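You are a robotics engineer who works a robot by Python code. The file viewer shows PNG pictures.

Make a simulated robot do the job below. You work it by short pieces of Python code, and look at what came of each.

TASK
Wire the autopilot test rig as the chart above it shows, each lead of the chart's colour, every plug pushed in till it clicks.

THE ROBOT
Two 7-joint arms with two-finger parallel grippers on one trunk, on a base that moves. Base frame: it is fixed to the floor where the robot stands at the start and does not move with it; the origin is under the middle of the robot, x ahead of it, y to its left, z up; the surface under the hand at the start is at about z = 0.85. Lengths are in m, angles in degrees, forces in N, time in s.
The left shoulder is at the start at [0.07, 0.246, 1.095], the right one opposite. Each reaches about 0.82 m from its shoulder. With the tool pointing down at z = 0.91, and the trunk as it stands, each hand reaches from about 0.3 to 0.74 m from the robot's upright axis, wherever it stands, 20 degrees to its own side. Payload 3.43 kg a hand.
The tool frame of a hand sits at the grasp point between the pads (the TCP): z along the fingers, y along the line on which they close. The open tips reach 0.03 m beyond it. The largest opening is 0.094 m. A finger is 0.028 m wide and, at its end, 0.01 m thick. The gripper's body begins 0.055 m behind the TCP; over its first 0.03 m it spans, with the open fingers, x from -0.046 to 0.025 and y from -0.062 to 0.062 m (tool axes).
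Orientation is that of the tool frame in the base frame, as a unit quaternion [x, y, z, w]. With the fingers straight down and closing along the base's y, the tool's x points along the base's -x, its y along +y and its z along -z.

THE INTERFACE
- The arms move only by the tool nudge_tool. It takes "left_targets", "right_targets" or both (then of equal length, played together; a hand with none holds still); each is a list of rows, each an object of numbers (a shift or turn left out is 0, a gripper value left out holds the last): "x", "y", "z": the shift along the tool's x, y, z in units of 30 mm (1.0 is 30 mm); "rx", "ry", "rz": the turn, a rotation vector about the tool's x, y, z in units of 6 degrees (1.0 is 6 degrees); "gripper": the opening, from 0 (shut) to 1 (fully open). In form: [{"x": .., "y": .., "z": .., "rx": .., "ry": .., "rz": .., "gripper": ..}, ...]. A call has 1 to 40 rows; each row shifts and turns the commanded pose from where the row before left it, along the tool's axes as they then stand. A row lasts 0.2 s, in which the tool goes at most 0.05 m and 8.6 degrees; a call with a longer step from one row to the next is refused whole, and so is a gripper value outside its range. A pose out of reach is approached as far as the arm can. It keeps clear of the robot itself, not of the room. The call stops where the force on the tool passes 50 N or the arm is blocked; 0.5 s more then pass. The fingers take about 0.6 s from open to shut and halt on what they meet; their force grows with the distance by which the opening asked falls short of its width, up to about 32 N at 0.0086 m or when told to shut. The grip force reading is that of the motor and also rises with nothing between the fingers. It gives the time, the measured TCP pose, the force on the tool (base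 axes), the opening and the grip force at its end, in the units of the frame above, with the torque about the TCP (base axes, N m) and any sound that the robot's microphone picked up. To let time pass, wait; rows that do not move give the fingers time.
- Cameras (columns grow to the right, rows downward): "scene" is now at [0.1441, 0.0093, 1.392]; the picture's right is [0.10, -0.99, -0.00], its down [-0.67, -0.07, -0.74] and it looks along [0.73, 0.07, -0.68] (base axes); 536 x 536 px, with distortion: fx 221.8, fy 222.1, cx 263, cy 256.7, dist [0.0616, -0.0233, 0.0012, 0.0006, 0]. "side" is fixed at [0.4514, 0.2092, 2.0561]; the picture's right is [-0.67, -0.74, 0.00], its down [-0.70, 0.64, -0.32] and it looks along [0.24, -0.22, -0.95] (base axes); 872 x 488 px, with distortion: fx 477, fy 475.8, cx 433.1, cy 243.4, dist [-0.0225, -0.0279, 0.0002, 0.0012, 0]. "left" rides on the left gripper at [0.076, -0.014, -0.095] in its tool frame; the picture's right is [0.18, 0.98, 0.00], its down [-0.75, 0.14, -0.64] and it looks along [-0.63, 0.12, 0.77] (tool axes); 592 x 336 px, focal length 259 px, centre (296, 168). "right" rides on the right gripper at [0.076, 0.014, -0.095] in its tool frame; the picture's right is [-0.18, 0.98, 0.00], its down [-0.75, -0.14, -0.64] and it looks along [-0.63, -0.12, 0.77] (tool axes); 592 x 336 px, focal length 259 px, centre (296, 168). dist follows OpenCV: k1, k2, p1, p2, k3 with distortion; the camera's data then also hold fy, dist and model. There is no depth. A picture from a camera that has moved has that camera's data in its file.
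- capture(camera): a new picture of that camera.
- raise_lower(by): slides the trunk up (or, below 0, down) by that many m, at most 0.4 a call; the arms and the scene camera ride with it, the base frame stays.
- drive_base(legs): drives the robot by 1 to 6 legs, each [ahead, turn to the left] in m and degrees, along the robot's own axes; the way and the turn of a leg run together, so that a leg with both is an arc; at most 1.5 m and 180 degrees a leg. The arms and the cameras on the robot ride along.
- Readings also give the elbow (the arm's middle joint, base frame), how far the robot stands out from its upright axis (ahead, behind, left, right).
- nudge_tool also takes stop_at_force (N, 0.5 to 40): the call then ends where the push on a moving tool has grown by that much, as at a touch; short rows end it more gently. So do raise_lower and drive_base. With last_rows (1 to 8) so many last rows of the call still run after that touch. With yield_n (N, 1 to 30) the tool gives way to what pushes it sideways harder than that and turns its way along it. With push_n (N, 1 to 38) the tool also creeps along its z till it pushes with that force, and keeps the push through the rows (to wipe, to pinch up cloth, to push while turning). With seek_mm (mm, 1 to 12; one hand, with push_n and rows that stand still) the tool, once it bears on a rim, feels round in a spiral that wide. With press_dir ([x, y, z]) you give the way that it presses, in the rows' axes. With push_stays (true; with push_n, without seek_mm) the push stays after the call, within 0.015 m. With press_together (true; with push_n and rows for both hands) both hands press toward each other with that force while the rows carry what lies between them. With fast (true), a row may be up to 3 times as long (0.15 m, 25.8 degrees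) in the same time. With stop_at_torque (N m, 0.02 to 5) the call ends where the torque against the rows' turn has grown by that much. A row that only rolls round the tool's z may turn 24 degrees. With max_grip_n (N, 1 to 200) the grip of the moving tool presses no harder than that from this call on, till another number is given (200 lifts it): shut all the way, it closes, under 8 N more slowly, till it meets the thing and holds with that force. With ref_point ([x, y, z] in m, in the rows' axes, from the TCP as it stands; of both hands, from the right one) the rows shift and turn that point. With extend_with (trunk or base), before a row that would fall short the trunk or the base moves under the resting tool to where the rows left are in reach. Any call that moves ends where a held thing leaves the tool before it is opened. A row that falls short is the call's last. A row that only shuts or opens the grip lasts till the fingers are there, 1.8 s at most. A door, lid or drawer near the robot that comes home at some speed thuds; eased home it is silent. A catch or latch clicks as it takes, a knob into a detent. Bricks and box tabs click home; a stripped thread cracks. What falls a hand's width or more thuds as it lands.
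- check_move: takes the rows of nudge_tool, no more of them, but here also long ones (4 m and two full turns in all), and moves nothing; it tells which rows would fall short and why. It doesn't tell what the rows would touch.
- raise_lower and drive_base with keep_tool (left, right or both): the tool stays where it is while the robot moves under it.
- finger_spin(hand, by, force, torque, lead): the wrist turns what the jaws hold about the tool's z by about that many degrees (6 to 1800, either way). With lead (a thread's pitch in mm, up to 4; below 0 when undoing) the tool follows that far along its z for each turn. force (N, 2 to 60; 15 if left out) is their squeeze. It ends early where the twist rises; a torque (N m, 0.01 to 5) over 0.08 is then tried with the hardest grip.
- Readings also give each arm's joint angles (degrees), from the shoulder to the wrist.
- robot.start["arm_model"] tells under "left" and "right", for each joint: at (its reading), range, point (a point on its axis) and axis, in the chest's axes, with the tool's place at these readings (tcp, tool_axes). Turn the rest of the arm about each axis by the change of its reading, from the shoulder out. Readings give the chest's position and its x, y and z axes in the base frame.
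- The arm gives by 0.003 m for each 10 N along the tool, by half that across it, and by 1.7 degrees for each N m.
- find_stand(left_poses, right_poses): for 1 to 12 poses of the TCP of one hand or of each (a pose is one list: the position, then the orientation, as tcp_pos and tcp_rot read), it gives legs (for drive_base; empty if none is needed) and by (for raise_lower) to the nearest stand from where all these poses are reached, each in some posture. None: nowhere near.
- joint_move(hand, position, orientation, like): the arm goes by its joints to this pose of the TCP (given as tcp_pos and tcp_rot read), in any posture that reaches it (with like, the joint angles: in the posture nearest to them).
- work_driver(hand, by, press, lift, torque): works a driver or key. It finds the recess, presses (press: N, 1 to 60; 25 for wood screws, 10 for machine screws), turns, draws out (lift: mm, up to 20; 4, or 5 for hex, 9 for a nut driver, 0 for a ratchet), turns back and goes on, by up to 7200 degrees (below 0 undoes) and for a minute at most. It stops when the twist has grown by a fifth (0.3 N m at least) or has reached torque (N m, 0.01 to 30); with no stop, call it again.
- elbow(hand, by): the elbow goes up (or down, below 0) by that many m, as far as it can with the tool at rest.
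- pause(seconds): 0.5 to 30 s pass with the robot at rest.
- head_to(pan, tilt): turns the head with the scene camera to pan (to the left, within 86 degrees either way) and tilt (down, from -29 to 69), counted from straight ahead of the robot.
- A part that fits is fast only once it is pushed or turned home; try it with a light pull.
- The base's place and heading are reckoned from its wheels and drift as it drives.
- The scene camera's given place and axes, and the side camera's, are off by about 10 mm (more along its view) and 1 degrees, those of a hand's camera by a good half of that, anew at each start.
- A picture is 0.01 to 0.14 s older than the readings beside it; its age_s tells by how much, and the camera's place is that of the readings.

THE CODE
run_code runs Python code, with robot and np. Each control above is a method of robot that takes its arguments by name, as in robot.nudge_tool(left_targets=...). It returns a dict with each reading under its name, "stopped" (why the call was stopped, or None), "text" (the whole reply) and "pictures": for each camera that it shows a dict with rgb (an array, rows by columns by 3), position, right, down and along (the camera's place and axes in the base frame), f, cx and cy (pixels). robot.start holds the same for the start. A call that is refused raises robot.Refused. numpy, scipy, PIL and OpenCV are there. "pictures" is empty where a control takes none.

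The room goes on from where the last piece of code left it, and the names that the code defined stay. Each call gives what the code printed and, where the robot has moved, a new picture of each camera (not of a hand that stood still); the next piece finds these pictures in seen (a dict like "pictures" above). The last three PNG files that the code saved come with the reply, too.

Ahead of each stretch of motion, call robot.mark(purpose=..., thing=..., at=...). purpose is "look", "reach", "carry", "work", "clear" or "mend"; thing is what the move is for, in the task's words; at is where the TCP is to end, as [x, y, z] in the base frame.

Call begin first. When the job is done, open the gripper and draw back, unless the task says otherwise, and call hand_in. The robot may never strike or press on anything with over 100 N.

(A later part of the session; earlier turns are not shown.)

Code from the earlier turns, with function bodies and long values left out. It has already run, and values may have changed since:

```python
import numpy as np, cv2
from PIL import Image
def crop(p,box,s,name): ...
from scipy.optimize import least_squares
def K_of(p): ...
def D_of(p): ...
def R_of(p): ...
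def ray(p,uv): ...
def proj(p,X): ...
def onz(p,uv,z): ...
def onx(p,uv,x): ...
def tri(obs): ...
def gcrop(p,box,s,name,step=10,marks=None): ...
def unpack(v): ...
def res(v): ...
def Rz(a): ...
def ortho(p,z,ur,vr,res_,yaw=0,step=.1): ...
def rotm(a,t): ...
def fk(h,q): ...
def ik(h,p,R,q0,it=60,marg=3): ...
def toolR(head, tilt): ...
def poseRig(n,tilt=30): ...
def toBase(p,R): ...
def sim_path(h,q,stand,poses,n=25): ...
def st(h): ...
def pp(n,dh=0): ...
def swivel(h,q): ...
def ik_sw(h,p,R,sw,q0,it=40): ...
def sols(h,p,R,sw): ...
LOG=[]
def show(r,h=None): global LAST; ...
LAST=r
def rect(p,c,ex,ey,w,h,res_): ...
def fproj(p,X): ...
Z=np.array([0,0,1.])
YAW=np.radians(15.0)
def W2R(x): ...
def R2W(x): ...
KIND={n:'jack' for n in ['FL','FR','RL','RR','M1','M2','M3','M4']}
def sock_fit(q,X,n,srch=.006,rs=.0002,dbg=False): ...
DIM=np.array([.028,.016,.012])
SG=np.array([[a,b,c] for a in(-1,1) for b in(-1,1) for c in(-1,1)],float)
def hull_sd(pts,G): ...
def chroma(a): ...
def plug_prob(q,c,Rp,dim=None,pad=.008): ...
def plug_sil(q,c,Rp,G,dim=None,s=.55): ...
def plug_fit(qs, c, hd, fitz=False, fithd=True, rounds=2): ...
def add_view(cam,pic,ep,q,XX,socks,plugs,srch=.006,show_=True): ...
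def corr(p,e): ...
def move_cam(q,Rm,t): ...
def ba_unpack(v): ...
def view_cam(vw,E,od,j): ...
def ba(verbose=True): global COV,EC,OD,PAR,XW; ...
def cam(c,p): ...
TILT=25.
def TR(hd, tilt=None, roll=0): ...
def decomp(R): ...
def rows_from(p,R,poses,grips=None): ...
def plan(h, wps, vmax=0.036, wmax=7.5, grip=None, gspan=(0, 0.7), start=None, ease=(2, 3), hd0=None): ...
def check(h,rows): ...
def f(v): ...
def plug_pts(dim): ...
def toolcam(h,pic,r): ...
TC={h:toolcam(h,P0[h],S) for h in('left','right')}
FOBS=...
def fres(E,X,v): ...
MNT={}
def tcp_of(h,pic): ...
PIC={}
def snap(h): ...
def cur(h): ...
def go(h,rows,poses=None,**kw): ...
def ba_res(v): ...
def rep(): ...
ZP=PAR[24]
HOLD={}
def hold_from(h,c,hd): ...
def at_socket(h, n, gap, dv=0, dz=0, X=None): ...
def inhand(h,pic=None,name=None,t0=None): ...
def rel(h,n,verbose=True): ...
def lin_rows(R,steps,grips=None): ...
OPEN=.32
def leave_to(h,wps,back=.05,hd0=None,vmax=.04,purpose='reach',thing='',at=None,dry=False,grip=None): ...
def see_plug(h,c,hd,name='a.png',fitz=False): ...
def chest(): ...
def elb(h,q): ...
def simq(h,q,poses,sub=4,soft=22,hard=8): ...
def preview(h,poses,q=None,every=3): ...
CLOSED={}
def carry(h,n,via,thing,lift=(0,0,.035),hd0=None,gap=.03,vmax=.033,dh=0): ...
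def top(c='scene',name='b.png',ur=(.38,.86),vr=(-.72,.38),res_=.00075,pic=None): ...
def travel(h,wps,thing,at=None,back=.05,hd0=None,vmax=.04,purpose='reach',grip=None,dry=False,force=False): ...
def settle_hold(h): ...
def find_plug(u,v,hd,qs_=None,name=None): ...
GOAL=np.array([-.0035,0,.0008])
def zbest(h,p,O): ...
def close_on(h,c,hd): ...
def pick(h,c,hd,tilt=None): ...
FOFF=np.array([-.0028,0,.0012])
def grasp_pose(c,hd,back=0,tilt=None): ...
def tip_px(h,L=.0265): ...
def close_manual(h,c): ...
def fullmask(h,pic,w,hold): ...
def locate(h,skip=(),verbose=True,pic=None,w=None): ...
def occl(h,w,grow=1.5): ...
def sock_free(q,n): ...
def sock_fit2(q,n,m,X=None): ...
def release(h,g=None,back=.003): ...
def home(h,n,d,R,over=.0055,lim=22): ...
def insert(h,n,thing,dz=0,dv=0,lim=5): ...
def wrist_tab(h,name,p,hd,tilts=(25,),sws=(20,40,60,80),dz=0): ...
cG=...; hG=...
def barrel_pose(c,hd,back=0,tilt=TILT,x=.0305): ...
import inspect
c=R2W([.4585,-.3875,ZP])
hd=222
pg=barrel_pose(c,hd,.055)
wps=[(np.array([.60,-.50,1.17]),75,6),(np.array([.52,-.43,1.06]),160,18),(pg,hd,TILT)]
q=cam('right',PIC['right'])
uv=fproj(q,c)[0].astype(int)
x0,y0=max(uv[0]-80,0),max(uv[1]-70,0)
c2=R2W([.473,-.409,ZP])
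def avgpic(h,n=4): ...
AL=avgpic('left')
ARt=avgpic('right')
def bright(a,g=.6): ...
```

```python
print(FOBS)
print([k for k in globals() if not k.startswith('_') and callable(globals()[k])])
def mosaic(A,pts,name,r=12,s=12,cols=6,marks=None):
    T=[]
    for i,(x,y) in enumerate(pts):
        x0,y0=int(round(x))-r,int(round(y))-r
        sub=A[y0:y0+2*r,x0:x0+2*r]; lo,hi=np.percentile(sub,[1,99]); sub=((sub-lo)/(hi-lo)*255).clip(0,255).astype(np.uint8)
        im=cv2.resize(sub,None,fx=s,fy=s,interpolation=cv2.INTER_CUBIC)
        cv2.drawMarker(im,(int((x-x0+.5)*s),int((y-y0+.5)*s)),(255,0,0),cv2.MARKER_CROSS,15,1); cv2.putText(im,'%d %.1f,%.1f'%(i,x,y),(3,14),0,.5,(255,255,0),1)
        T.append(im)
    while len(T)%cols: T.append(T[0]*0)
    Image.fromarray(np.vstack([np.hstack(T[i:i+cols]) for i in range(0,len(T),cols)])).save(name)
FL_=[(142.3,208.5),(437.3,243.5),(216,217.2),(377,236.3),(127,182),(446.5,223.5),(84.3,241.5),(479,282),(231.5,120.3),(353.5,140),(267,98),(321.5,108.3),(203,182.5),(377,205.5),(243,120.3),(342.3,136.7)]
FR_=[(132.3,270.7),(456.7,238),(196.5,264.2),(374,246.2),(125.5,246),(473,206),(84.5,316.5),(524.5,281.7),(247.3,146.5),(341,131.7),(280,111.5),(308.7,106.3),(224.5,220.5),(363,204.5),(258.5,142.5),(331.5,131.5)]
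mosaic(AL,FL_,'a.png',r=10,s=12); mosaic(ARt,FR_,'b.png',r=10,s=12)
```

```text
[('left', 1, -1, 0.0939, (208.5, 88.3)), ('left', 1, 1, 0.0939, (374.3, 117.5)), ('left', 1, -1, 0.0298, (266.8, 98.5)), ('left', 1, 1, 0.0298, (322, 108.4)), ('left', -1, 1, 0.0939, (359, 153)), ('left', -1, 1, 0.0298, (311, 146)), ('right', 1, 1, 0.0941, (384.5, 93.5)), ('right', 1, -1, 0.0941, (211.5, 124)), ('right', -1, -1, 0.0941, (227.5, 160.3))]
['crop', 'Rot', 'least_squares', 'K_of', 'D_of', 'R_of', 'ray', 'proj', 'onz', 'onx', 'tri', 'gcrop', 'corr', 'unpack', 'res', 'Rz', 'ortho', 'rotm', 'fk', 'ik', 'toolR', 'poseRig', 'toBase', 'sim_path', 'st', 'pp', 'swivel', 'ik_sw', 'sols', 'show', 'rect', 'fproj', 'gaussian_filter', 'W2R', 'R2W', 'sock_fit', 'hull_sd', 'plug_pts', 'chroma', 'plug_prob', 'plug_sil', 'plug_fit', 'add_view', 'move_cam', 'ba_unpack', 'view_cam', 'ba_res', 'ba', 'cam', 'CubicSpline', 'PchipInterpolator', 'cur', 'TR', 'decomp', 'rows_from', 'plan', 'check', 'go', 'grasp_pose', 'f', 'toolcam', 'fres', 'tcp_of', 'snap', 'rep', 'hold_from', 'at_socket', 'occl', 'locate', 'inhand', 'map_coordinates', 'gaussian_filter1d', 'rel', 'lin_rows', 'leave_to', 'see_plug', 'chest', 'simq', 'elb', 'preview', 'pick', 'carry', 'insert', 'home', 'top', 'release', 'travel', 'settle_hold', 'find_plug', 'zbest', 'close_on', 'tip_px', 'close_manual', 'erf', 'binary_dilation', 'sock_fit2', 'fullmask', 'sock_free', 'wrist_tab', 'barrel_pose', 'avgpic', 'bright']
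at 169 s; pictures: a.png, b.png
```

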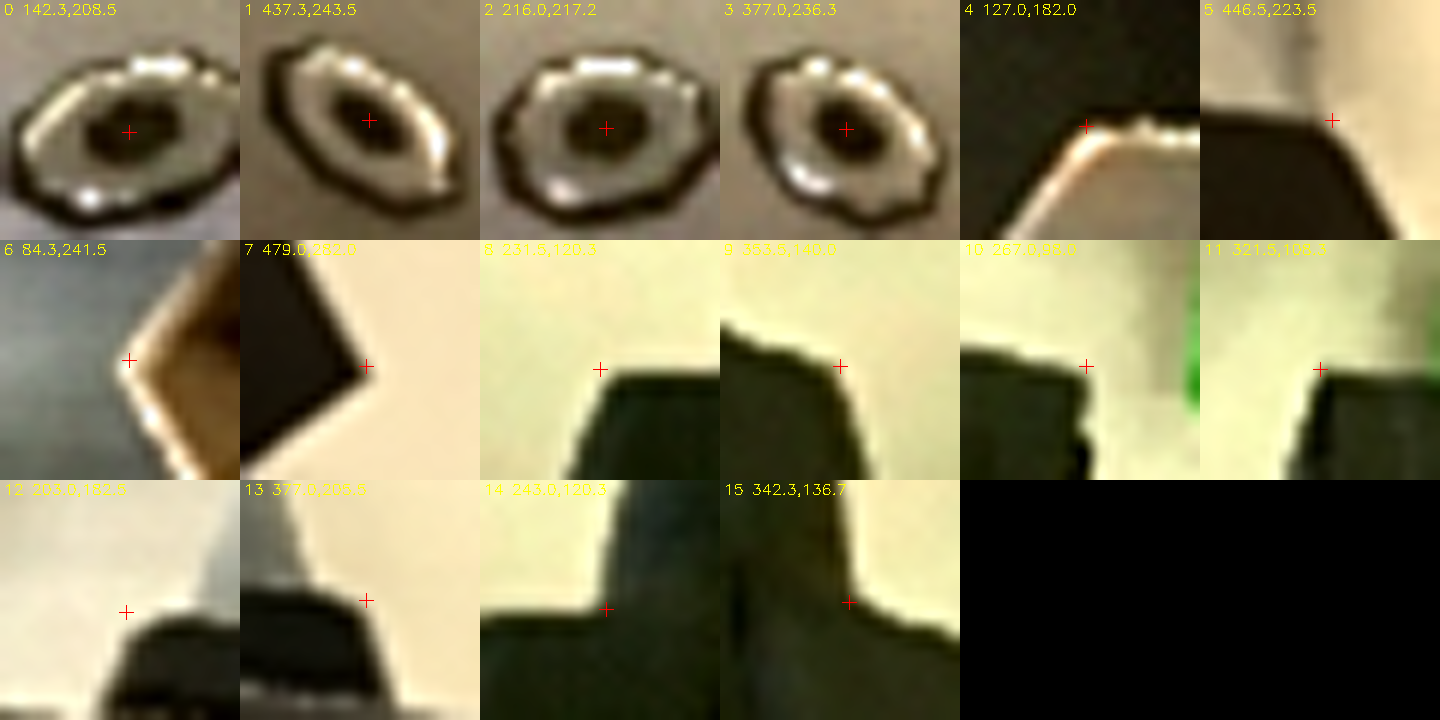

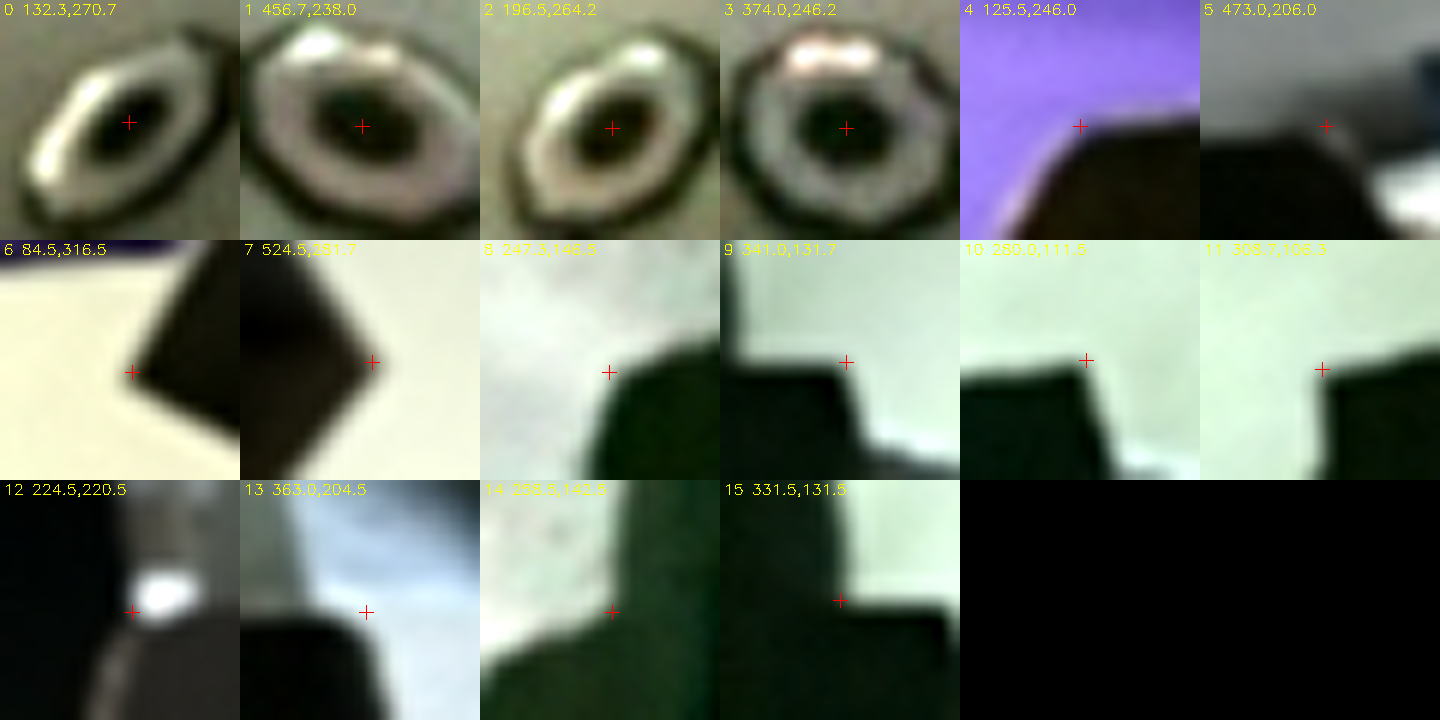

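```python
FL2=np.array([(142.6,208.5),(437.3,243.7),(216,217.1),(377.3,236.4),(126.8,182),(446.3,223.8),(83,242),(479.4,282.7),(232.2,120.6),(353.2,140.3),(267,98.6),(321.5,108.6),(203.3,182.7),(377,205.6),(242.6,120.4),(342.4,136.9)])
FR2=np.array([(132.2,270.9),(457,238.2),(196.6,264.2),(373.9,246.3),(124.8,246.3),(473.2,206.6),(83.7,317.3),(525.7,282.1),(247.5,146.4),(340.9,131.9),(279.9,111.9),(308.4,106.6),(224.3,220.7),(363,204.9),(258.7,142.8),(332.1,131.9)])
wL,wR=.0299,.0142
P0_=np.array([[.02,.045,-.065],[.02,.025,-.065],[.02,.06,-.055],[.02,.06,-.075],[.015,.014,.008],[.014,.0003,.03],[.015,.02,-.03],[.014,.01,.008]])
sig=np.repeat([.15,.15,.5,.4,.4,.3,.7,.4],2)[:,None]
def pts(P,w):
    out=[]
    for i,p_ in enumerate(P):
        for s_ in(-1,1): out.append([p_[0],s_*(p_[1]+(w/2 if i>=4 else 0)),p_[2]])
    return np.array(out)
def fr(v,sl):
    eL=v[:6]; eR=v[6:12]; P=v[12:].reshape(-1,3); qL=corr(TC['left'],eL); qR=corr(TC['right'],eR)
    r_=[((fproj(qL,pts(P,wL))-FL2)/sig).ravel(),((fproj(qR,pts(P,wR))-FR2)/sig).ravel(),(eL-EC['left'])/sl,(eR)/np.r_[[.01]*3,[.015]*3]]
    for hh,a_,s_,w_,uv in FOBS:
        r_.append((fproj(qL if hh=='left' else qR,np.array([[a_*P[5,0],s_*(w_/2+P[5,1]),P[5,2]]]))[0]-uv)/(.4 if a_>0 else 1.5))
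    return np.concatenate(r_)
for sl in [np.r_[[.00001]*3,[.00001]*3],np.r_[[.0007]*3,[.002]*3]]:
    s=least_squares(fr,np.r_[EC['left'],EC['right'],P0_.ravel()],args=(sl,),x_scale=.001,loss='soft_l1'); v=s.x
    cv_=np.linalg.inv(s.jac.T@s.jac); print('L',v[:6].round(4),'\nR',v[6:12].round(4),'\nsd',np.sqrt(np.diag(cv_))[6:12].round(4)); print(v[12:].reshape(-1,3).round(4)); print(np.sqrt(np.mean(s.fun**2)), s.fun[:64].reshape(-1,2).round(1).T, s.fun[-18:].round(1))
    if sl[0]<.0001: vR=v[6:12].copy()
print('old',EC['right'])
```

```text
L [ 0.004   0.0059 -0.0116 -0.0003 -0.0045 -0.0012] 
R [-0.0008  0.0002 -0.0049 -0.0063 -0.0056  0.0005] 
sd [0.0002 0.0001 0.0001 0.0015 0.0016 0.0008]
[[ 0.0252  0.0393 -0.0655]
 [ 0.0254  0.0215 -0.0656]
 [ 0.0238  0.0474 -0.0565]
 [ 0.024   0.0474 -0.0754]
 [ 0.0148  0.0144 -0.0013]
 [ 0.0138  0.001   0.0294]
 [ 0.0154  0.0158 -0.0444]
 [ 0.0117  0.0107  0.0051]]
0.659626001506398 [[-1.6 -0.6  0.4 -0.   1.   0.9  0.   0.2  0.6  0.4 -0.3  0.9  0.5  0.2 -0.5  0.2 -0.4 -0.8  0.1  0.6  0.2  0.5 -0.3 -0.2  0.3  0.5 -0.1  2.   0.1
   0.2  0.3 -0.5]
 [ 0.8 -1.3 -0.  -1.4  1.7  0.   1.5  0.4 -0.1 -0.6  0.5 -1.2  0.2  0.3  0.8  0.1  0.3 -0.2  0.4  0.3 -0.2 -0.7 -1.4 -0.3  0.6  0.  -0.4  0.5  0.4
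  -1.1  0.2 -1.5]] [ 1.4  1.  -0.2 -0.4  0.5  0.7 -0.8 -0.4 -0.2  0.7  0.2  0.4  0.3  0.6 -0.3 -1.1  0.7  0.3]
L [ 0.0036  0.0062 -0.0113 -0.0008 -0.0025 -0.0027] 
R [-0.0005  0.0005 -0.0046 -0.0068 -0.0071  0.0011] 
sd [0.0003 0.0006 0.0007 0.0024 0.0025 0.0011]
[[ 0.0246  0.0394 -0.0654]
 [ 0.0247  0.0216 -0.0654]
 [ 0.0233  0.0475 -0.0564]
 [ 0.0234  0.0475 -0.0753]
 [ 0.0144  0.0144 -0.0013]
 [ 0.0135  0.0009  0.029 ]
 [ 0.0148  0.0159 -0.0442]
 [ 0.0113  0.0107  0.0051]]
0.5914936932136936 [[-1.6 -0.8  0.5  0.1  1.1  0.8 -0.   0.   0.6  0.3 -0.   0.8  0.5  0.1 -0.5  0.2 -0.4 -0.8  0.2  0.6  0.2  0.4 -0.4 -0.2  0.3  0.5  0.   1.5  0.
   0.2  0.3 -0.5]
 [-0.1 -0.2 -0.1 -0.5  1.2  0.3  0.9  0.6 -0.3 -0.3  0.3 -1.   0.   0.5  0.5  0.2  0.4 -0.1  0.3  0.2 -0.2 -0.8 -1.6 -0.2  0.7  0.  -0.4  0.6  0.5
  -1.1  0.2 -1.6]] [ 1.1  0.5 -0.1 -0.   0.7  0.5 -0.8 -0.3 -0.1  0.3  0.2  0.   0.6  0.4 -0.6 -0.8  0.5 -0. ]
old [-0.0003 -0.0001 -0.0049 -0.0079 -0.0085  0.004 ]
at 169 s; pictures: none, as the robot has not moved
```

```python
EC['right']=vR
print(FOFF,OPEN)
def multi_fit(q,L,fitz=False):
    # L: list of (centre, heading) of plugs of one colour that lie near each other
    L=[(np.array(c,float),hd) for c,hd in L]
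    for _ in range(3):
        D=[plug_prob(q,c,Rz(YAW+np.radians(hd))) for c,hd in L]
        def f(v):
            P=[(c+np.r_[v[3*i:3*i+2],v[-1]*fitz]*.001,Rz(YAW+np.radians(hd+v[3*i+2]))) for i,(c,hd) in enumerate(L)]
            return np.concatenate([np.max([plug_sil(q,c,R_,d[0]) for c,R_ in P],0)-d[1] for d in D]+[v*1e-3])
        s=least_squares(f,np.zeros(3*len(L)+1),max_nfev=40); v=s.x
        L=[(c+np.r_[v[3*i:3*i+2],v[-1]*fitz]*.001,hd+v[3*i+2]) for i,(c,hd) in enumerate(L)]
    print([(W2R(c).round(4),round(hd,1)) for c,hd in L],'err',np.sqrt(np.mean(s.fun**2)).round(3)); return L
q=cam('right',PIC['right'])
for fz in (True,False): L=multi_fit(q,[(c,-138),(c2,-130)],fz)
A=Rz(YAW+np.radians(L[0][1])); print('R2 corners in R1 frame',((L[1][0]+(SG*DIM/2)@Rz(YAW+np.radians(L[1][1])).T-L[0][0])@A*1000).round(1))
gcrop(PIC['right'],(x0,y0,x0+160,y0+140),6,'a.png',marks=np.vstack([fproj(q,c_+(SG*DIM/2)@Rz(YAW+np.radians(h_)).T) for c_,h_ in L]));
```

```text
[-0.0028  0.      0.0012] 0.32
[(array([ 0.4541, -0.3904,  0.85  ]), np.float64(-135.5)), (array([ 0.4702, -0.4121,  0.85  ]), np.float64(-127.4))] err 0.096
[(array([ 0.4584, -0.3872,  0.8564]), np.float64(-135.9)), (array([ 0.474 , -0.4079,  0.8564]), np.float64(-127.9))] err 0.111
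R2 corners in R1 frame [[ -9.5  15.8  -6. ]
 [ -9.5  15.8   6. ]
 [-11.8  31.7  -6. ]
 [-11.8  31.7   6. ]
 [ 18.2  19.8  -6. ]
 [ 18.2  19.8   6. ]
 [ 16.   35.6  -6. ]
 [ 16.   35.6   6. ]]
at 169 s; pictures: a.png
```

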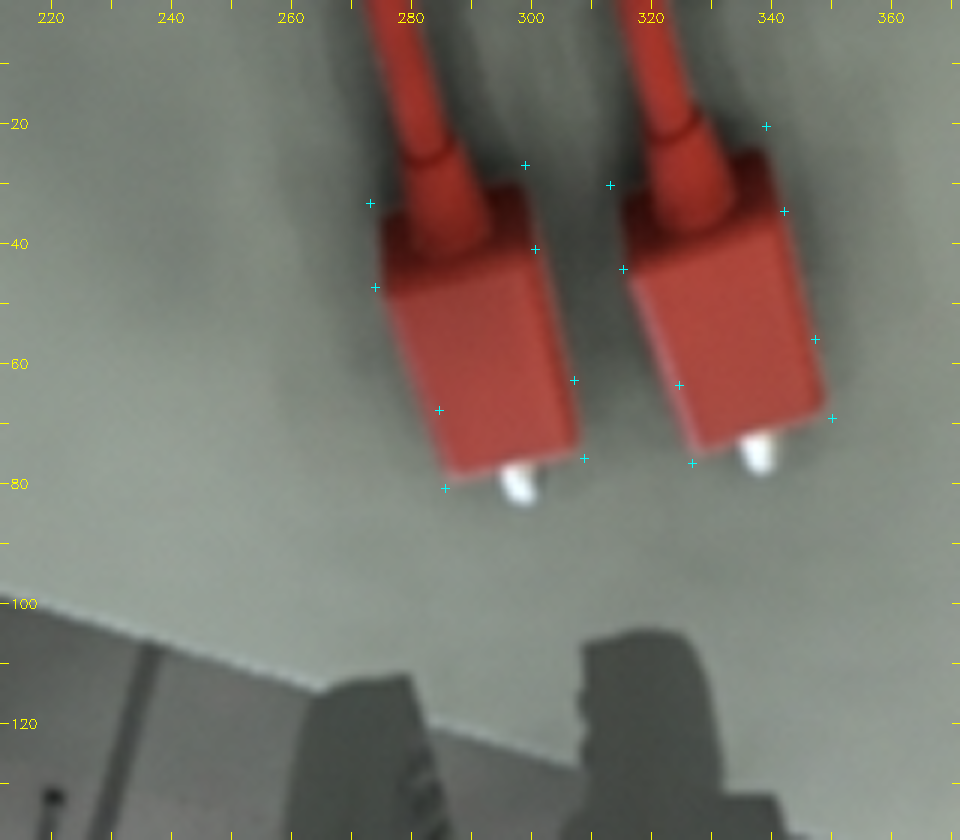

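```python
cR1,hR1=L[0]; cR2,hR2=L[1]
robot.mark(purpose='mend',thing='red lead plug lying against its neighbour',at=list(R2W(barrel_pose(cR1,hR1,0,x=.032))))
rows,poses=plan('right',[(barrel_pose(cR1,hR1,0,x=.032)+[0,0,.0003],hR1,TILT)],vmax=.02)
r=go('right',rows,poses)
p,R=cur('right'); q=cam('right',PIC['right'])
A=Rz(YAW+np.radians(hR1)); print('tips in plug frame',(p+.03*R[:,2]-cR1)@A*1000)
gcrop(PIC['right'],(220,40,380,180),6,'a.png',marks=np.vstack([fproj(q,c_+(SG*DIM/2)@Rz(YAW+np.radians(h_)).T) for c_,h_ in L]));
```

```text
stopped: None | time: 170.6 | R tcp_pos: [0.5349, -0.2719, 0.8823] | R tcp_rot: [0.849, 0.48, -0.192, 0.108] | R wrist_force: [-0.4, -0.9, 0.0] | R moment: [0.02, -0.03, 0.02] | R gripper_width: 0.0141 | R grasp_force: 0.2 | R joint angles: [117.0, 28.6, 59.3, 128.8, 84.3, 100.0, 3.7] | R elbow: [0.5904, -0.5007, 1.2028]
  + right joints allow a turn about the tool's z of [170.0, -170.0]
   rig [ 0.4454 -0.4018  0.8838] [-136.01   25.38    0.1 ] reading-cam [ 0.9  0.7 -1.5]
   off aim mm [ 0.9 -1.1 -1.3] [-0.07  0.38  0.1 ]
tips in plug frame [32.355   1.452   0.3202]
at 171 s; pictures: scene, right, side, a.png
```

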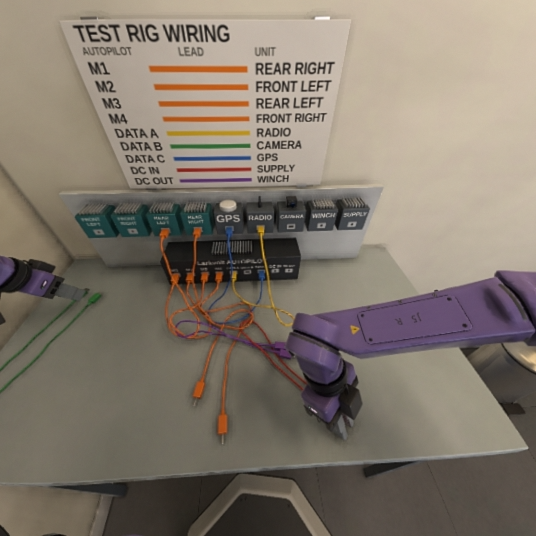

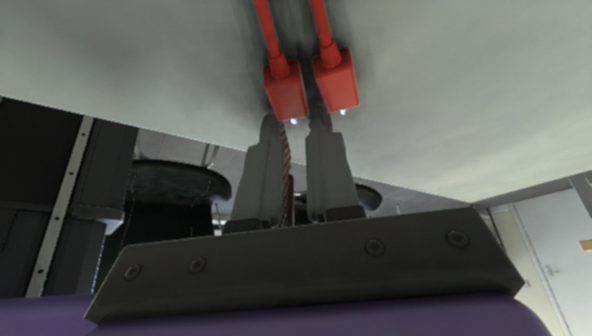

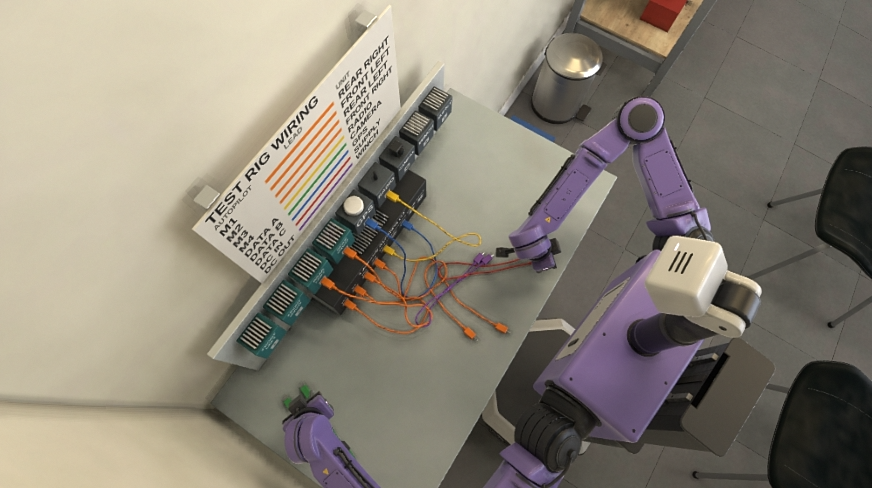

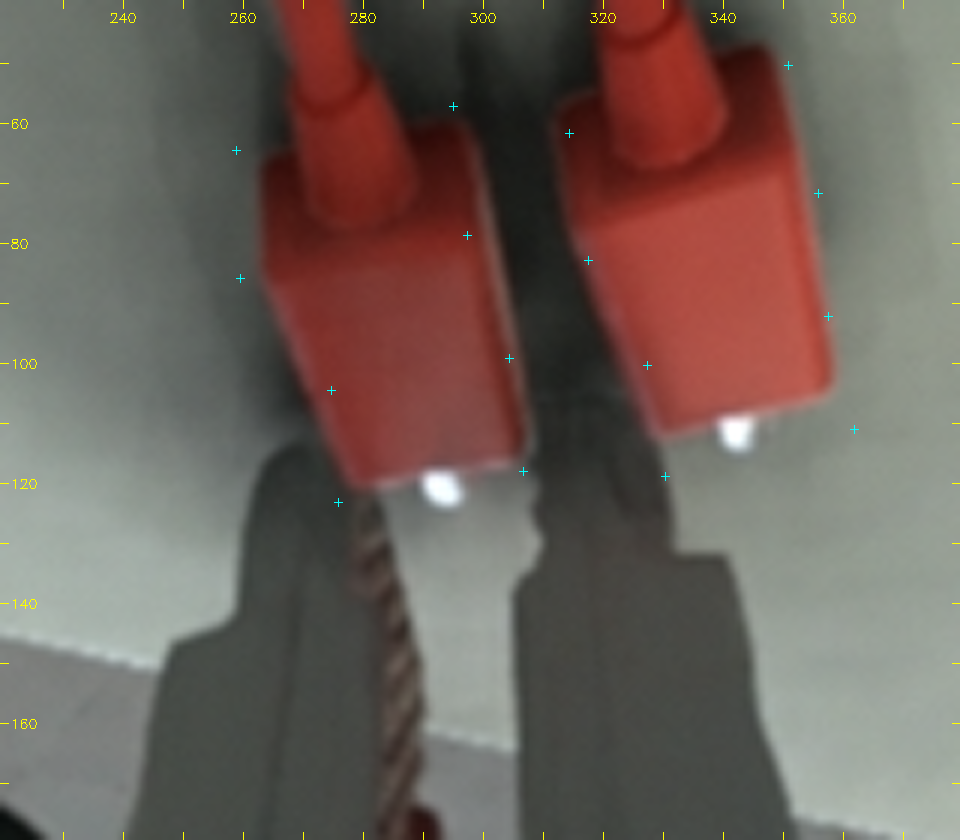

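```python
p,R=cur('right'); dy=-A[:,1]*.019+Z*.0008
rows=[dict(gripper=.02)]+rows_from(p,R,[(p+dy*f_,R) for f_ in (.25,.7,1)])+[dict(),dict(gripper=.30)]
r=go('right',rows)
p,R=cur('right'); q=cam('right',PIC['right'])
L=multi_fit(q,[(cR1-A[:,1]*.0175,hR1),(cR2,hR2)])
cR1,hR1=L[0]; A=Rz(YAW+np.radians(hR1)); print('tips in plug frame',(p+.03*R[:,2]-cR1)@A*1000)
print('R2 corners in R1 frame',((L[1][0]+(SG*DIM/2)[::2]@Rz(YAW+np.radians(L[1][1])).T-L[0][0])@A*1000).round(1))
gcrop(PIC['right'],(230,30,410,170),6,'a.png',marks=np.vstack([fproj(q,c_+(SG*DIM/2)@Rz(YAW+np.radians(h_)).T) for c_,h_ in L]));
```

```text
stopped: None | time: 172.4 | R tcp_pos: [0.5187, -0.263, 0.8837] | R tcp_rot: [0.85, 0.481, -0.189, 0.103] | R wrist_force: [-0.1, -0.2, 0.1] | R moment: [0.02, 0.03, -0.02] | R gripper_width: 0.0287 | R grasp_force: 0.1 | R joint angles: [116.0, 27.3, 61.4, 130.0, 85.0, 99.3, 7.1] | R elbow: [0.594, -0.4965, 1.2032]
  + left_mean force [-0.35, 0.25, -0.29]
  + right_mean force [0.04, 0.03, 0.01]
  + right joints allow a turn about the tool's z of [200.0, -180.0]
   rig [ 0.4335 -0.3886  0.885 ] [-136.     24.85   -0.25] reading-cam [-0.5  0.3 -1.3]
[(array([ 0.4482, -0.3731,  0.8564]), np.float64(-140.5)), (array([ 0.4767, -0.4035,  0.8564]), np.float64(-127.4))] err 0.132
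tips in plug frame [33.8039  3.4129  1.3837]
R2 corners in R1 frame [[-14.5  30.6  -6. ]
 [-18.1  46.2  -6. ]
 [ 12.8  36.9  -6. ]
 [  9.1  52.5  -6. ]]
at 172 s; pictures: scene, right, side, a.png
```

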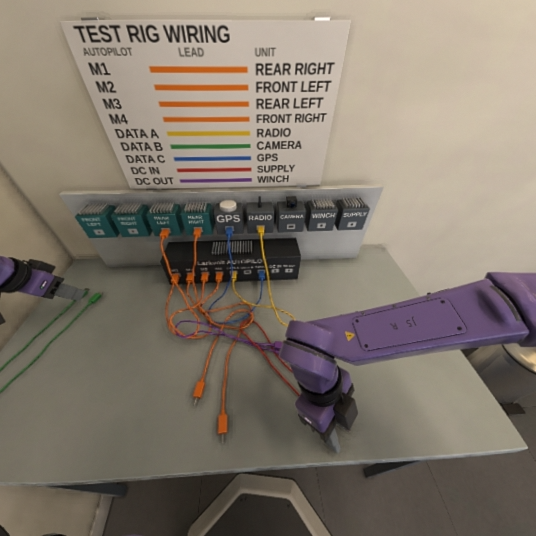

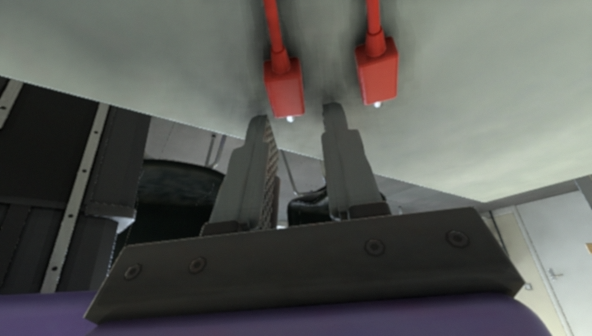

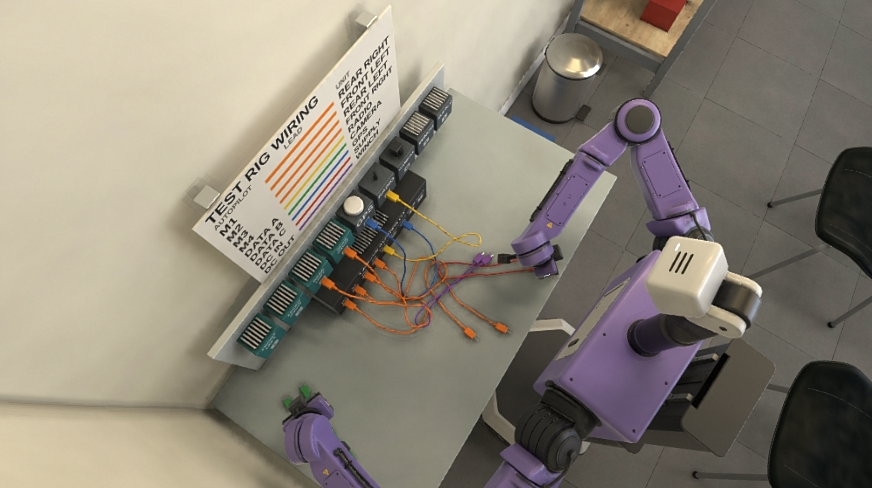

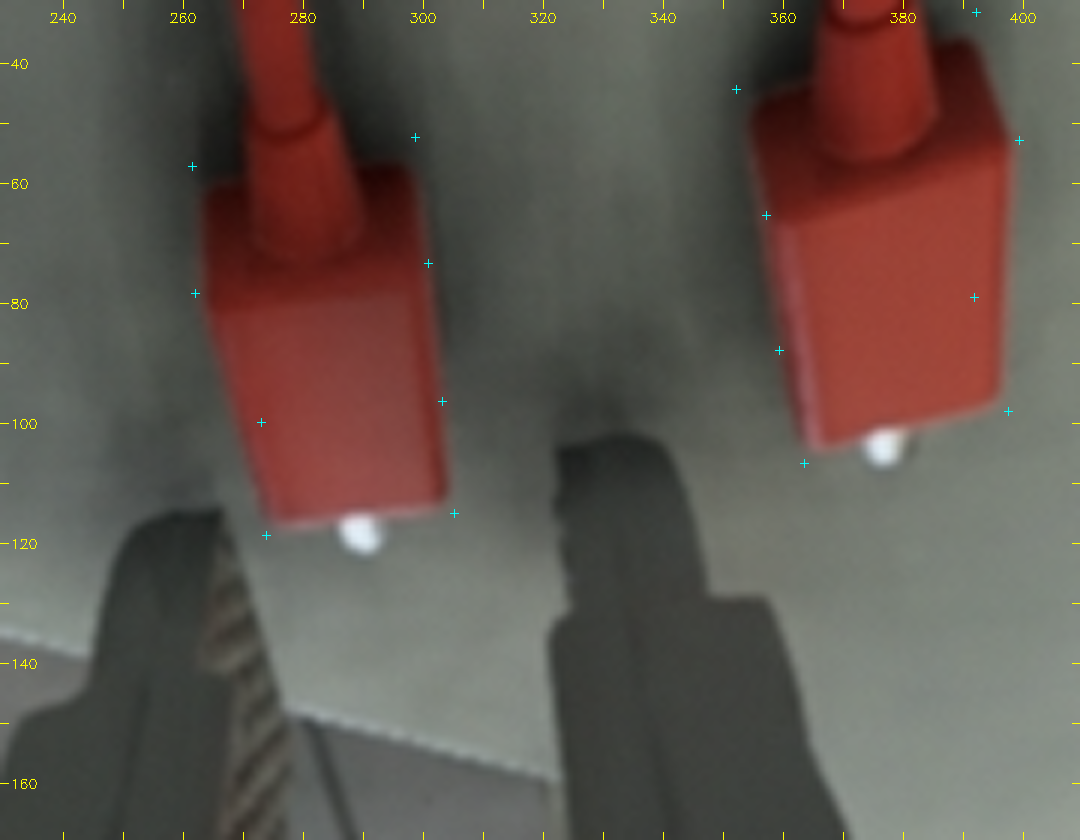

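```python
def dim_fit(q,c,hd):
    G,t=plug_prob(q,c,Rz(YAW+np.radians(hd)))
    def f(v):
        dim=DIM+np.r_[v[3],v[4],v[5]]*.001
        return np.r_[plug_sil(q,c+np.r_[v[:2],v[5]/2]*.001,Rz(YAW+np.radians(hd+v[2])),G,dim)-t,v[5]*1.]
    s=least_squares(f,np.zeros(6)); return s.x.round(2),np.sqrt(np.mean(s.fun**2)).round(3)
print(dim_fit(q,*L[0]),dim_fit(q,*L[1]))
print('left/green',dim_fit(cam('left',PIC['left']),cG,hG))
robot.mark(purpose='reach',thing='red lead plug',at=list(R2W(grasp_pose(cR1,hR1))))
g=grasp_pose(cR1,hR1); p,R=cur('right')
mid=W2R(p)+(g-W2R(p))*.2-W2R(A[:,1])*.0025
rows,poses=plan('right',[(mid,hR1+2,TILT),(g+[0,0,.0003],hR1,TILT)],vmax=.014)
r=go('right',rows,poses)
p,R=cur('right'); q=cam('right',PIC['right'])
c_,h_,e=plug_fit([q],cR1,hR1); A=Rz(YAW+np.radians(h_)); print(W2R(c_),h_,e,'tips in plug frame',(p+.03*R[:,2]-c_)@A*1000)
gcrop(PIC['right'],(220,60,400,200),6,'a.png',marks=fproj(q,c_+(SG*DIM/2)@A.T));
```

```text
(array([ 0.39,  0.51,  0.14, -2.38, -0.65,  0.32]), np.float64(0.133)) (array([ 0.27,  0.48, -0.07, -1.4 , -0.93,  0.29]), np.float64(0.097))
left/green (array([-0.05,  0.03, -0.32, -0.93, -0.76,  0.03]), np.float64(0.049))
stopped: None | time: 174.0 | R tcp_pos: [0.5389, -0.2313, 0.8831] | R tcp_rot: [0.867, 0.449, -0.192, 0.103] | R wrist_force: [0.4, 0.0, 0.2] | R moment: [0.01, 0.0, 0.01] | R gripper_width: 0.0287 | R grasp_force: 0.2 | R joint angles: [113.7, 22.1, 63.0, 121.8, 86.8, 100.4, 8.2] | R elbow: [0.6004, -0.4676, 1.1947]
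  + right joints allow a turn about the tool's z of [160.0, -180.0]
   rig [ 0.4613 -0.3633  0.8823] [-140.07   25.09    0.37] reading-cam [-0.6  0.4  0.8]
   off aim mm [ 1.1 -0.  -2.8] [0.4  0.09 0.37]
[ 0.4513 -0.3712  0.8564] -141.24078882292878 0.24465821264788232 tips in plug frame [-0.0295  0.4661 -1.262 ]
at 174 s; pictures: scene, right, side, a.png
```

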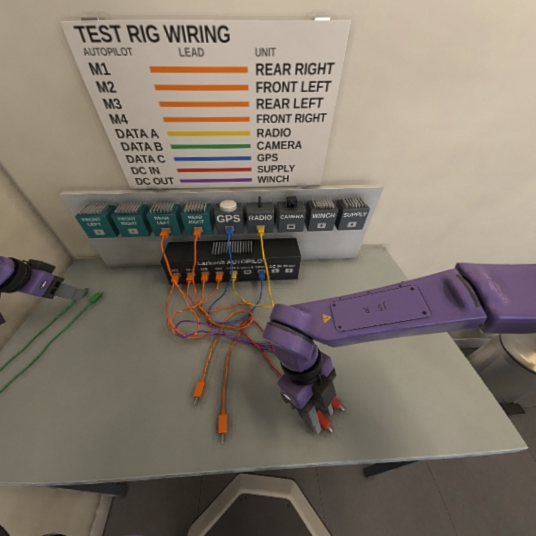

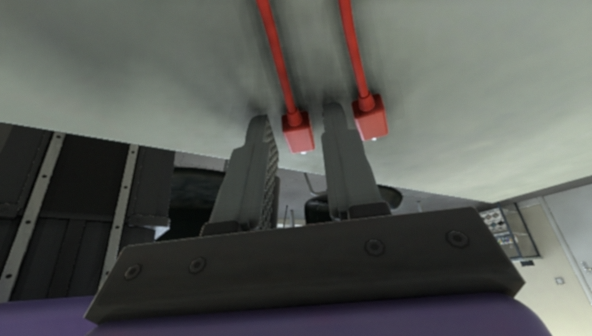

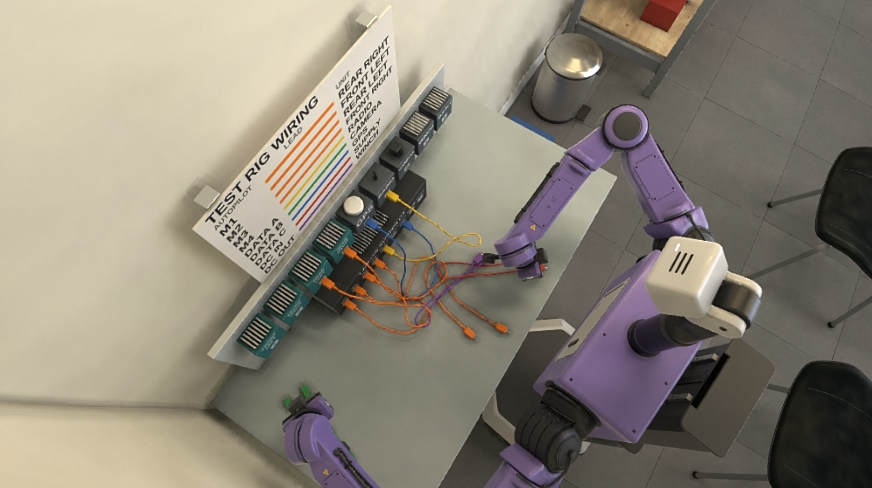

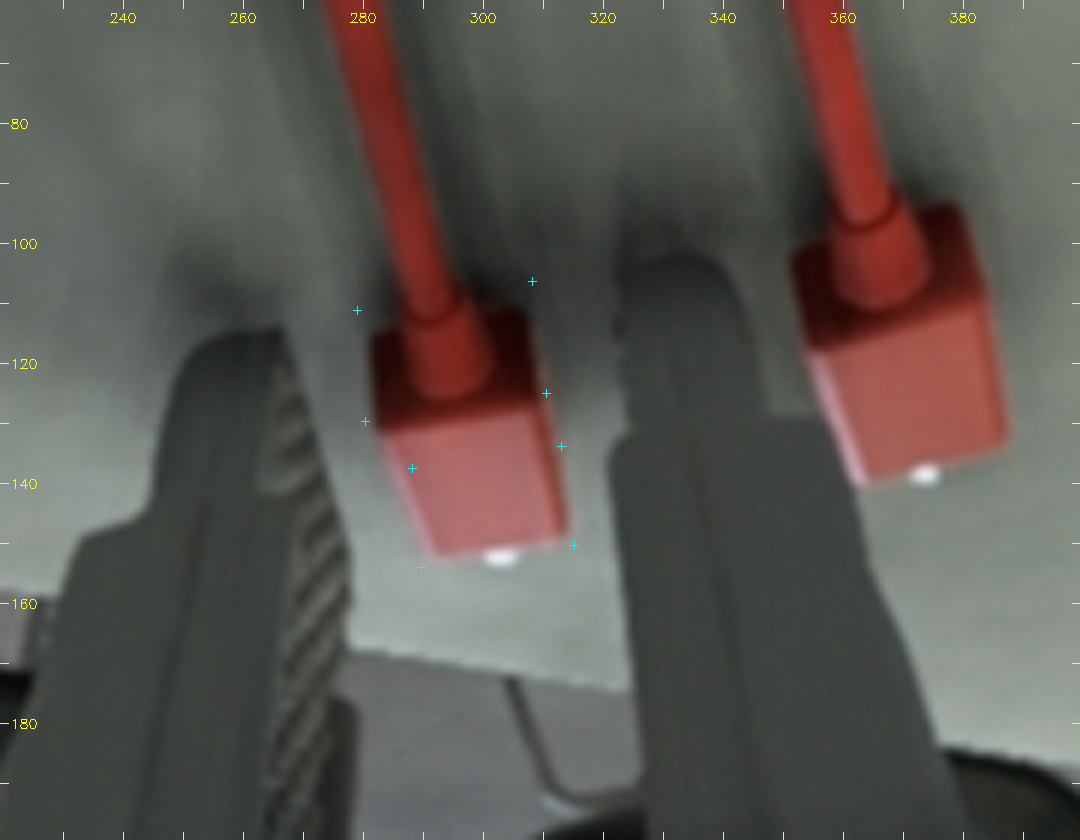

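```python
H=HOLD['left']; qq=corr(TC['left'],EC['left']); Rp=toolR(0,H['tilt']).T
a=gcrop(CLOSED['left'],(245,85,345,175),8,None,marks=fproj(qq,H['t']+(SG*DIM/2)@Rp.T))
A=Rz(YAW+np.radians(hR1))
b=gcrop(avgpic('right').astype(np.uint8),(245,85,345,175),8,None,marks=fproj(q,cR1+(SG*DIM/2)@A.T))
Image.fromarray(np.hstack([a,b])).save('a.png'); print(H,H['t']@toolR(0,H['tilt']).T*1000)
print([ (l.get('left_gripper_width')) for l in LOG[-5:]] if LOG and isinstance(LOG[-1],dict) else None)
```

```text
{'t': array([-0.0024,  0.    ,  0.032 ]), 'tilt': np.float64(30.164261188647863)} [ 18.1732   0.     -26.4972]
None
at 174 s; pictures: a.png
```

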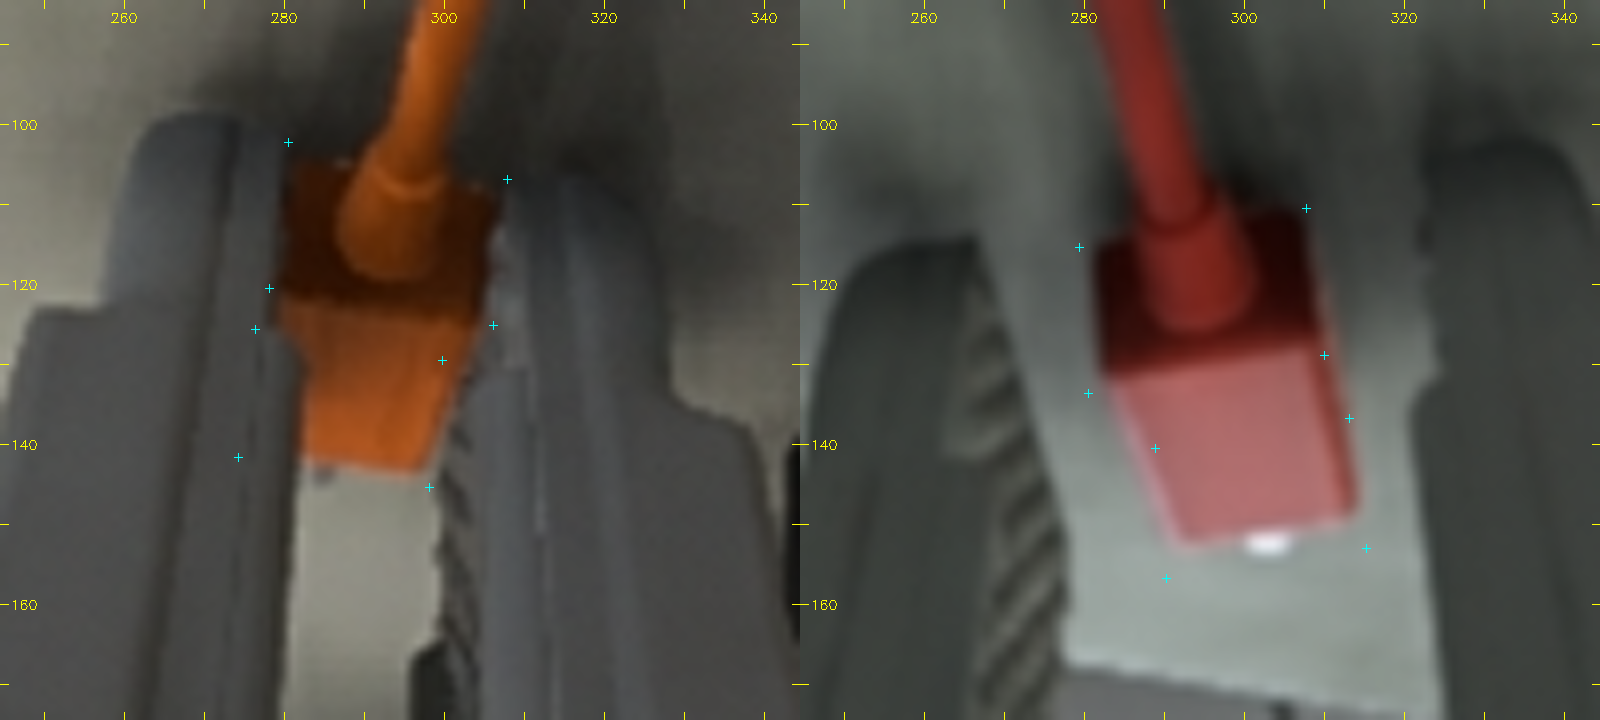

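```python
ok=close_manual('right',cR1); print(ok)
print(inhand('right',name='a.png'))
```

```text
no sockets seen
stopped: None | time: 174.5 | R tcp_pos: [0.539, -0.2311, 0.883] | R tcp_rot: [0.867, 0.449, -0.191, 0.103] | R wrist_force: [0.2, 0.4, 0.4] | R moment: [0.03, -0.01, 0.05] | R gripper_width: 0.0146 | R grasp_force: 31.7 | R joint angles: [113.7, 22.0, 63.0, 121.8, 86.8, 100.4, 8.2] | R elbow: [0.6004, -0.4676, 1.1947]
  + left_mean force [-0.19, -0.15, 0.12]
  + right_mean force [-0.03, 0.03, -0.04]
  + right joints allow a turn about the tool's z of [160.0, -180.0]
   rig [ 0.4614 -0.3631  0.8822] [-140.06   25.09    0.38] reading-cam [-0.6  0.4  0.8]
no sockets seen
inhand (array([-0.0024,  0.    ,  0.0301]), array([-1.52,  0.  , -0.  ]), array([-0.32, -0.21]))
HOLD {'t': array([-0.0024,  0.    ,  0.0301]), 'tilt': np.float64(25.090767144847767)} plug frame [ 14.9412   0.     -26.2585]
True
(array([-0.0024,  0.    ,  0.0301]), array([-0.01,  0.  ,  0.  ]), array([-0.26, -0.26]))
at 175 s; pictures: scene, right, side, a.png
```

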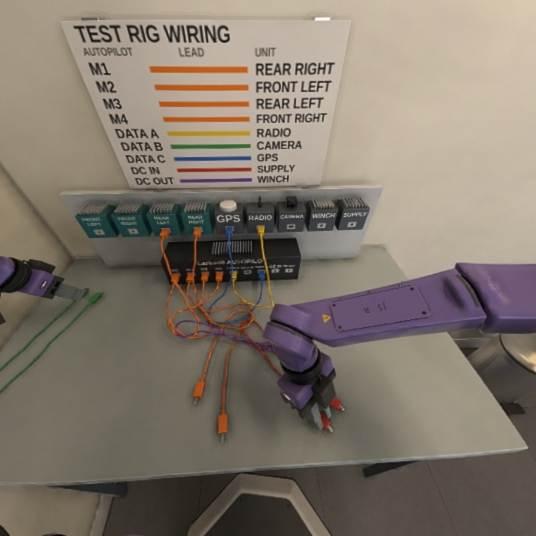

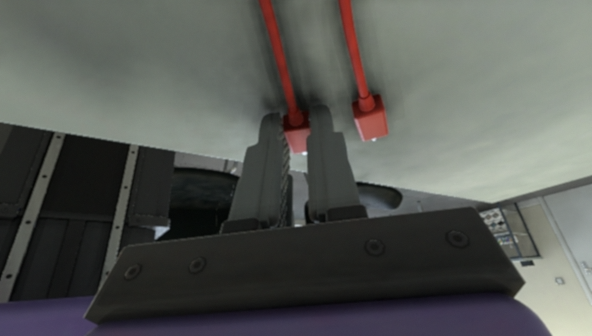

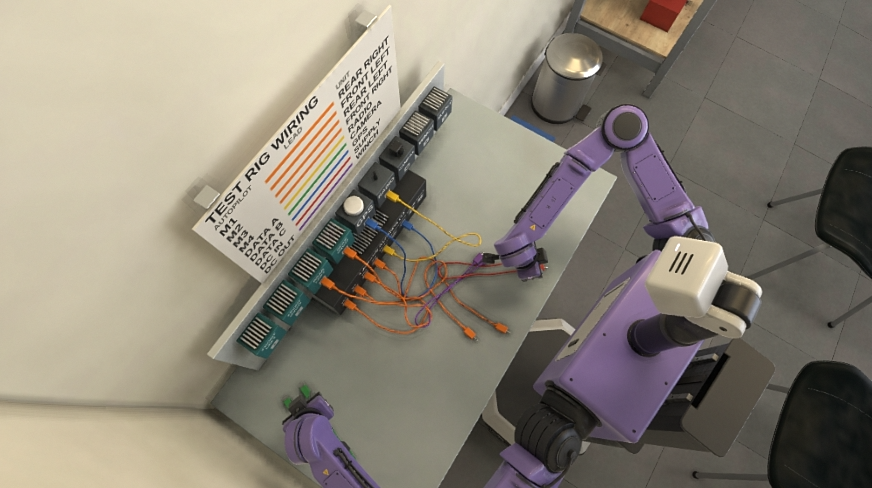

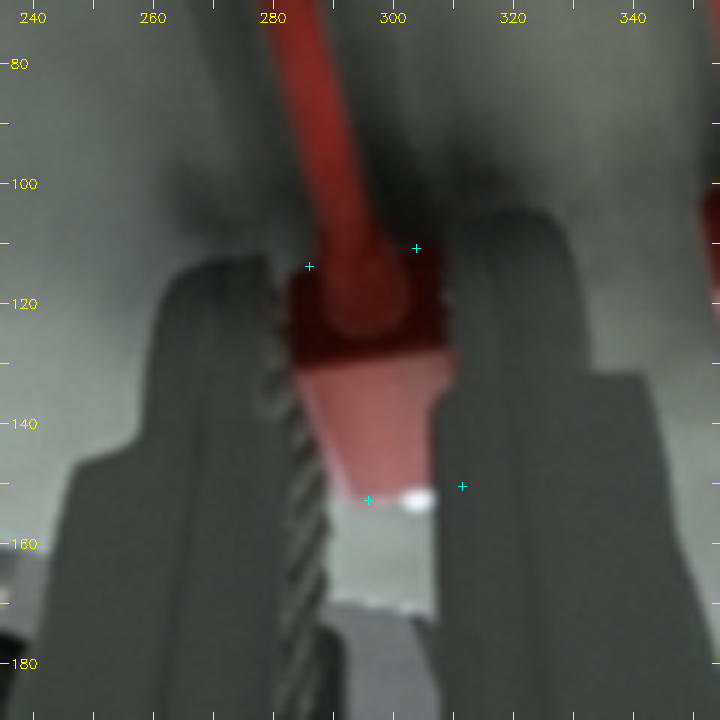

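```python
ok=carry('right','DI',[(np.array([.53,-.41,.97]),-85,TILT),(np.array([.66,-.385,.975]),-18,TILT)],'red lead to DC IN',hd0=-140,gap=.032,dh=4)
print(ok)
```

```text
23 every row is in reach
   0 [115.  22.  64. 122.  88. 102.   6.] [ 0.457 -0.61   1.203] 62
   5 [130.  24.  63. 123.  84. 109. -33.] [ 0.42  -0.612  1.263] 54
   10 [135.  25.  59. 123.  75. 101. -67.] [ 0.404 -0.616  1.278] 50
   15 [133.  27.  58. 119.  70.  85. -97.] [ 0.405 -0.628  1.267] 53
   20 [ 118.   17.   60.   96.   72.   69. -125.] [ 0.461 -0.586  1.218] 56
   22 [ 115.   14.   60.   91.   72.   67. -129.] [ 0.473 -0.57   1.203] 57
stopped: None | time: 179.6 | R tcp_pos: [0.803, -0.1149, 0.9235] | R tcp_rot: [-0.121, 0.969, 0.026, 0.215] | R wrist_force: [0.0, -0.2, -0.3] | R moment: [0.03, 0.0, 0.02] | R gripper_width: 0.0146 | R grasp_force: 31.6 | R joint angles: [115.4, 13.6, 60.0, 90.9, 72.5, 67.1, -128.4] | R elbow: [0.6028, -0.4256, 1.2065]
  + right joints allow a turn about the tool's z of [360.0, -40.0]
   rig [ 0.7448 -0.3192  0.9233] [-0.79 25.01 -0.06] reading-cam [1.1 0.3 0.2]
   off aim mm [-2.5  0.1  2.8] [-0.4  -0.08 -0.06]
inhand (array([-0.0027,  0.    ,  0.0302]), array([ 0.28,  0.  , -0.  ]), array([-0.05, -0.06]))
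located by [('DB', 0.99, [0.9, -0.1]), ('DI', 0.99, [0.2, 0.2])] shift mm [ 1.1 -0.3 -0.6] rms px 0.1
shoulder rel socket mm [-33.46  -0.33   2.18] angles [-0.48 -0.1  -0.03]
True
at 180 s; pictures: scene, right, side, a.png
```

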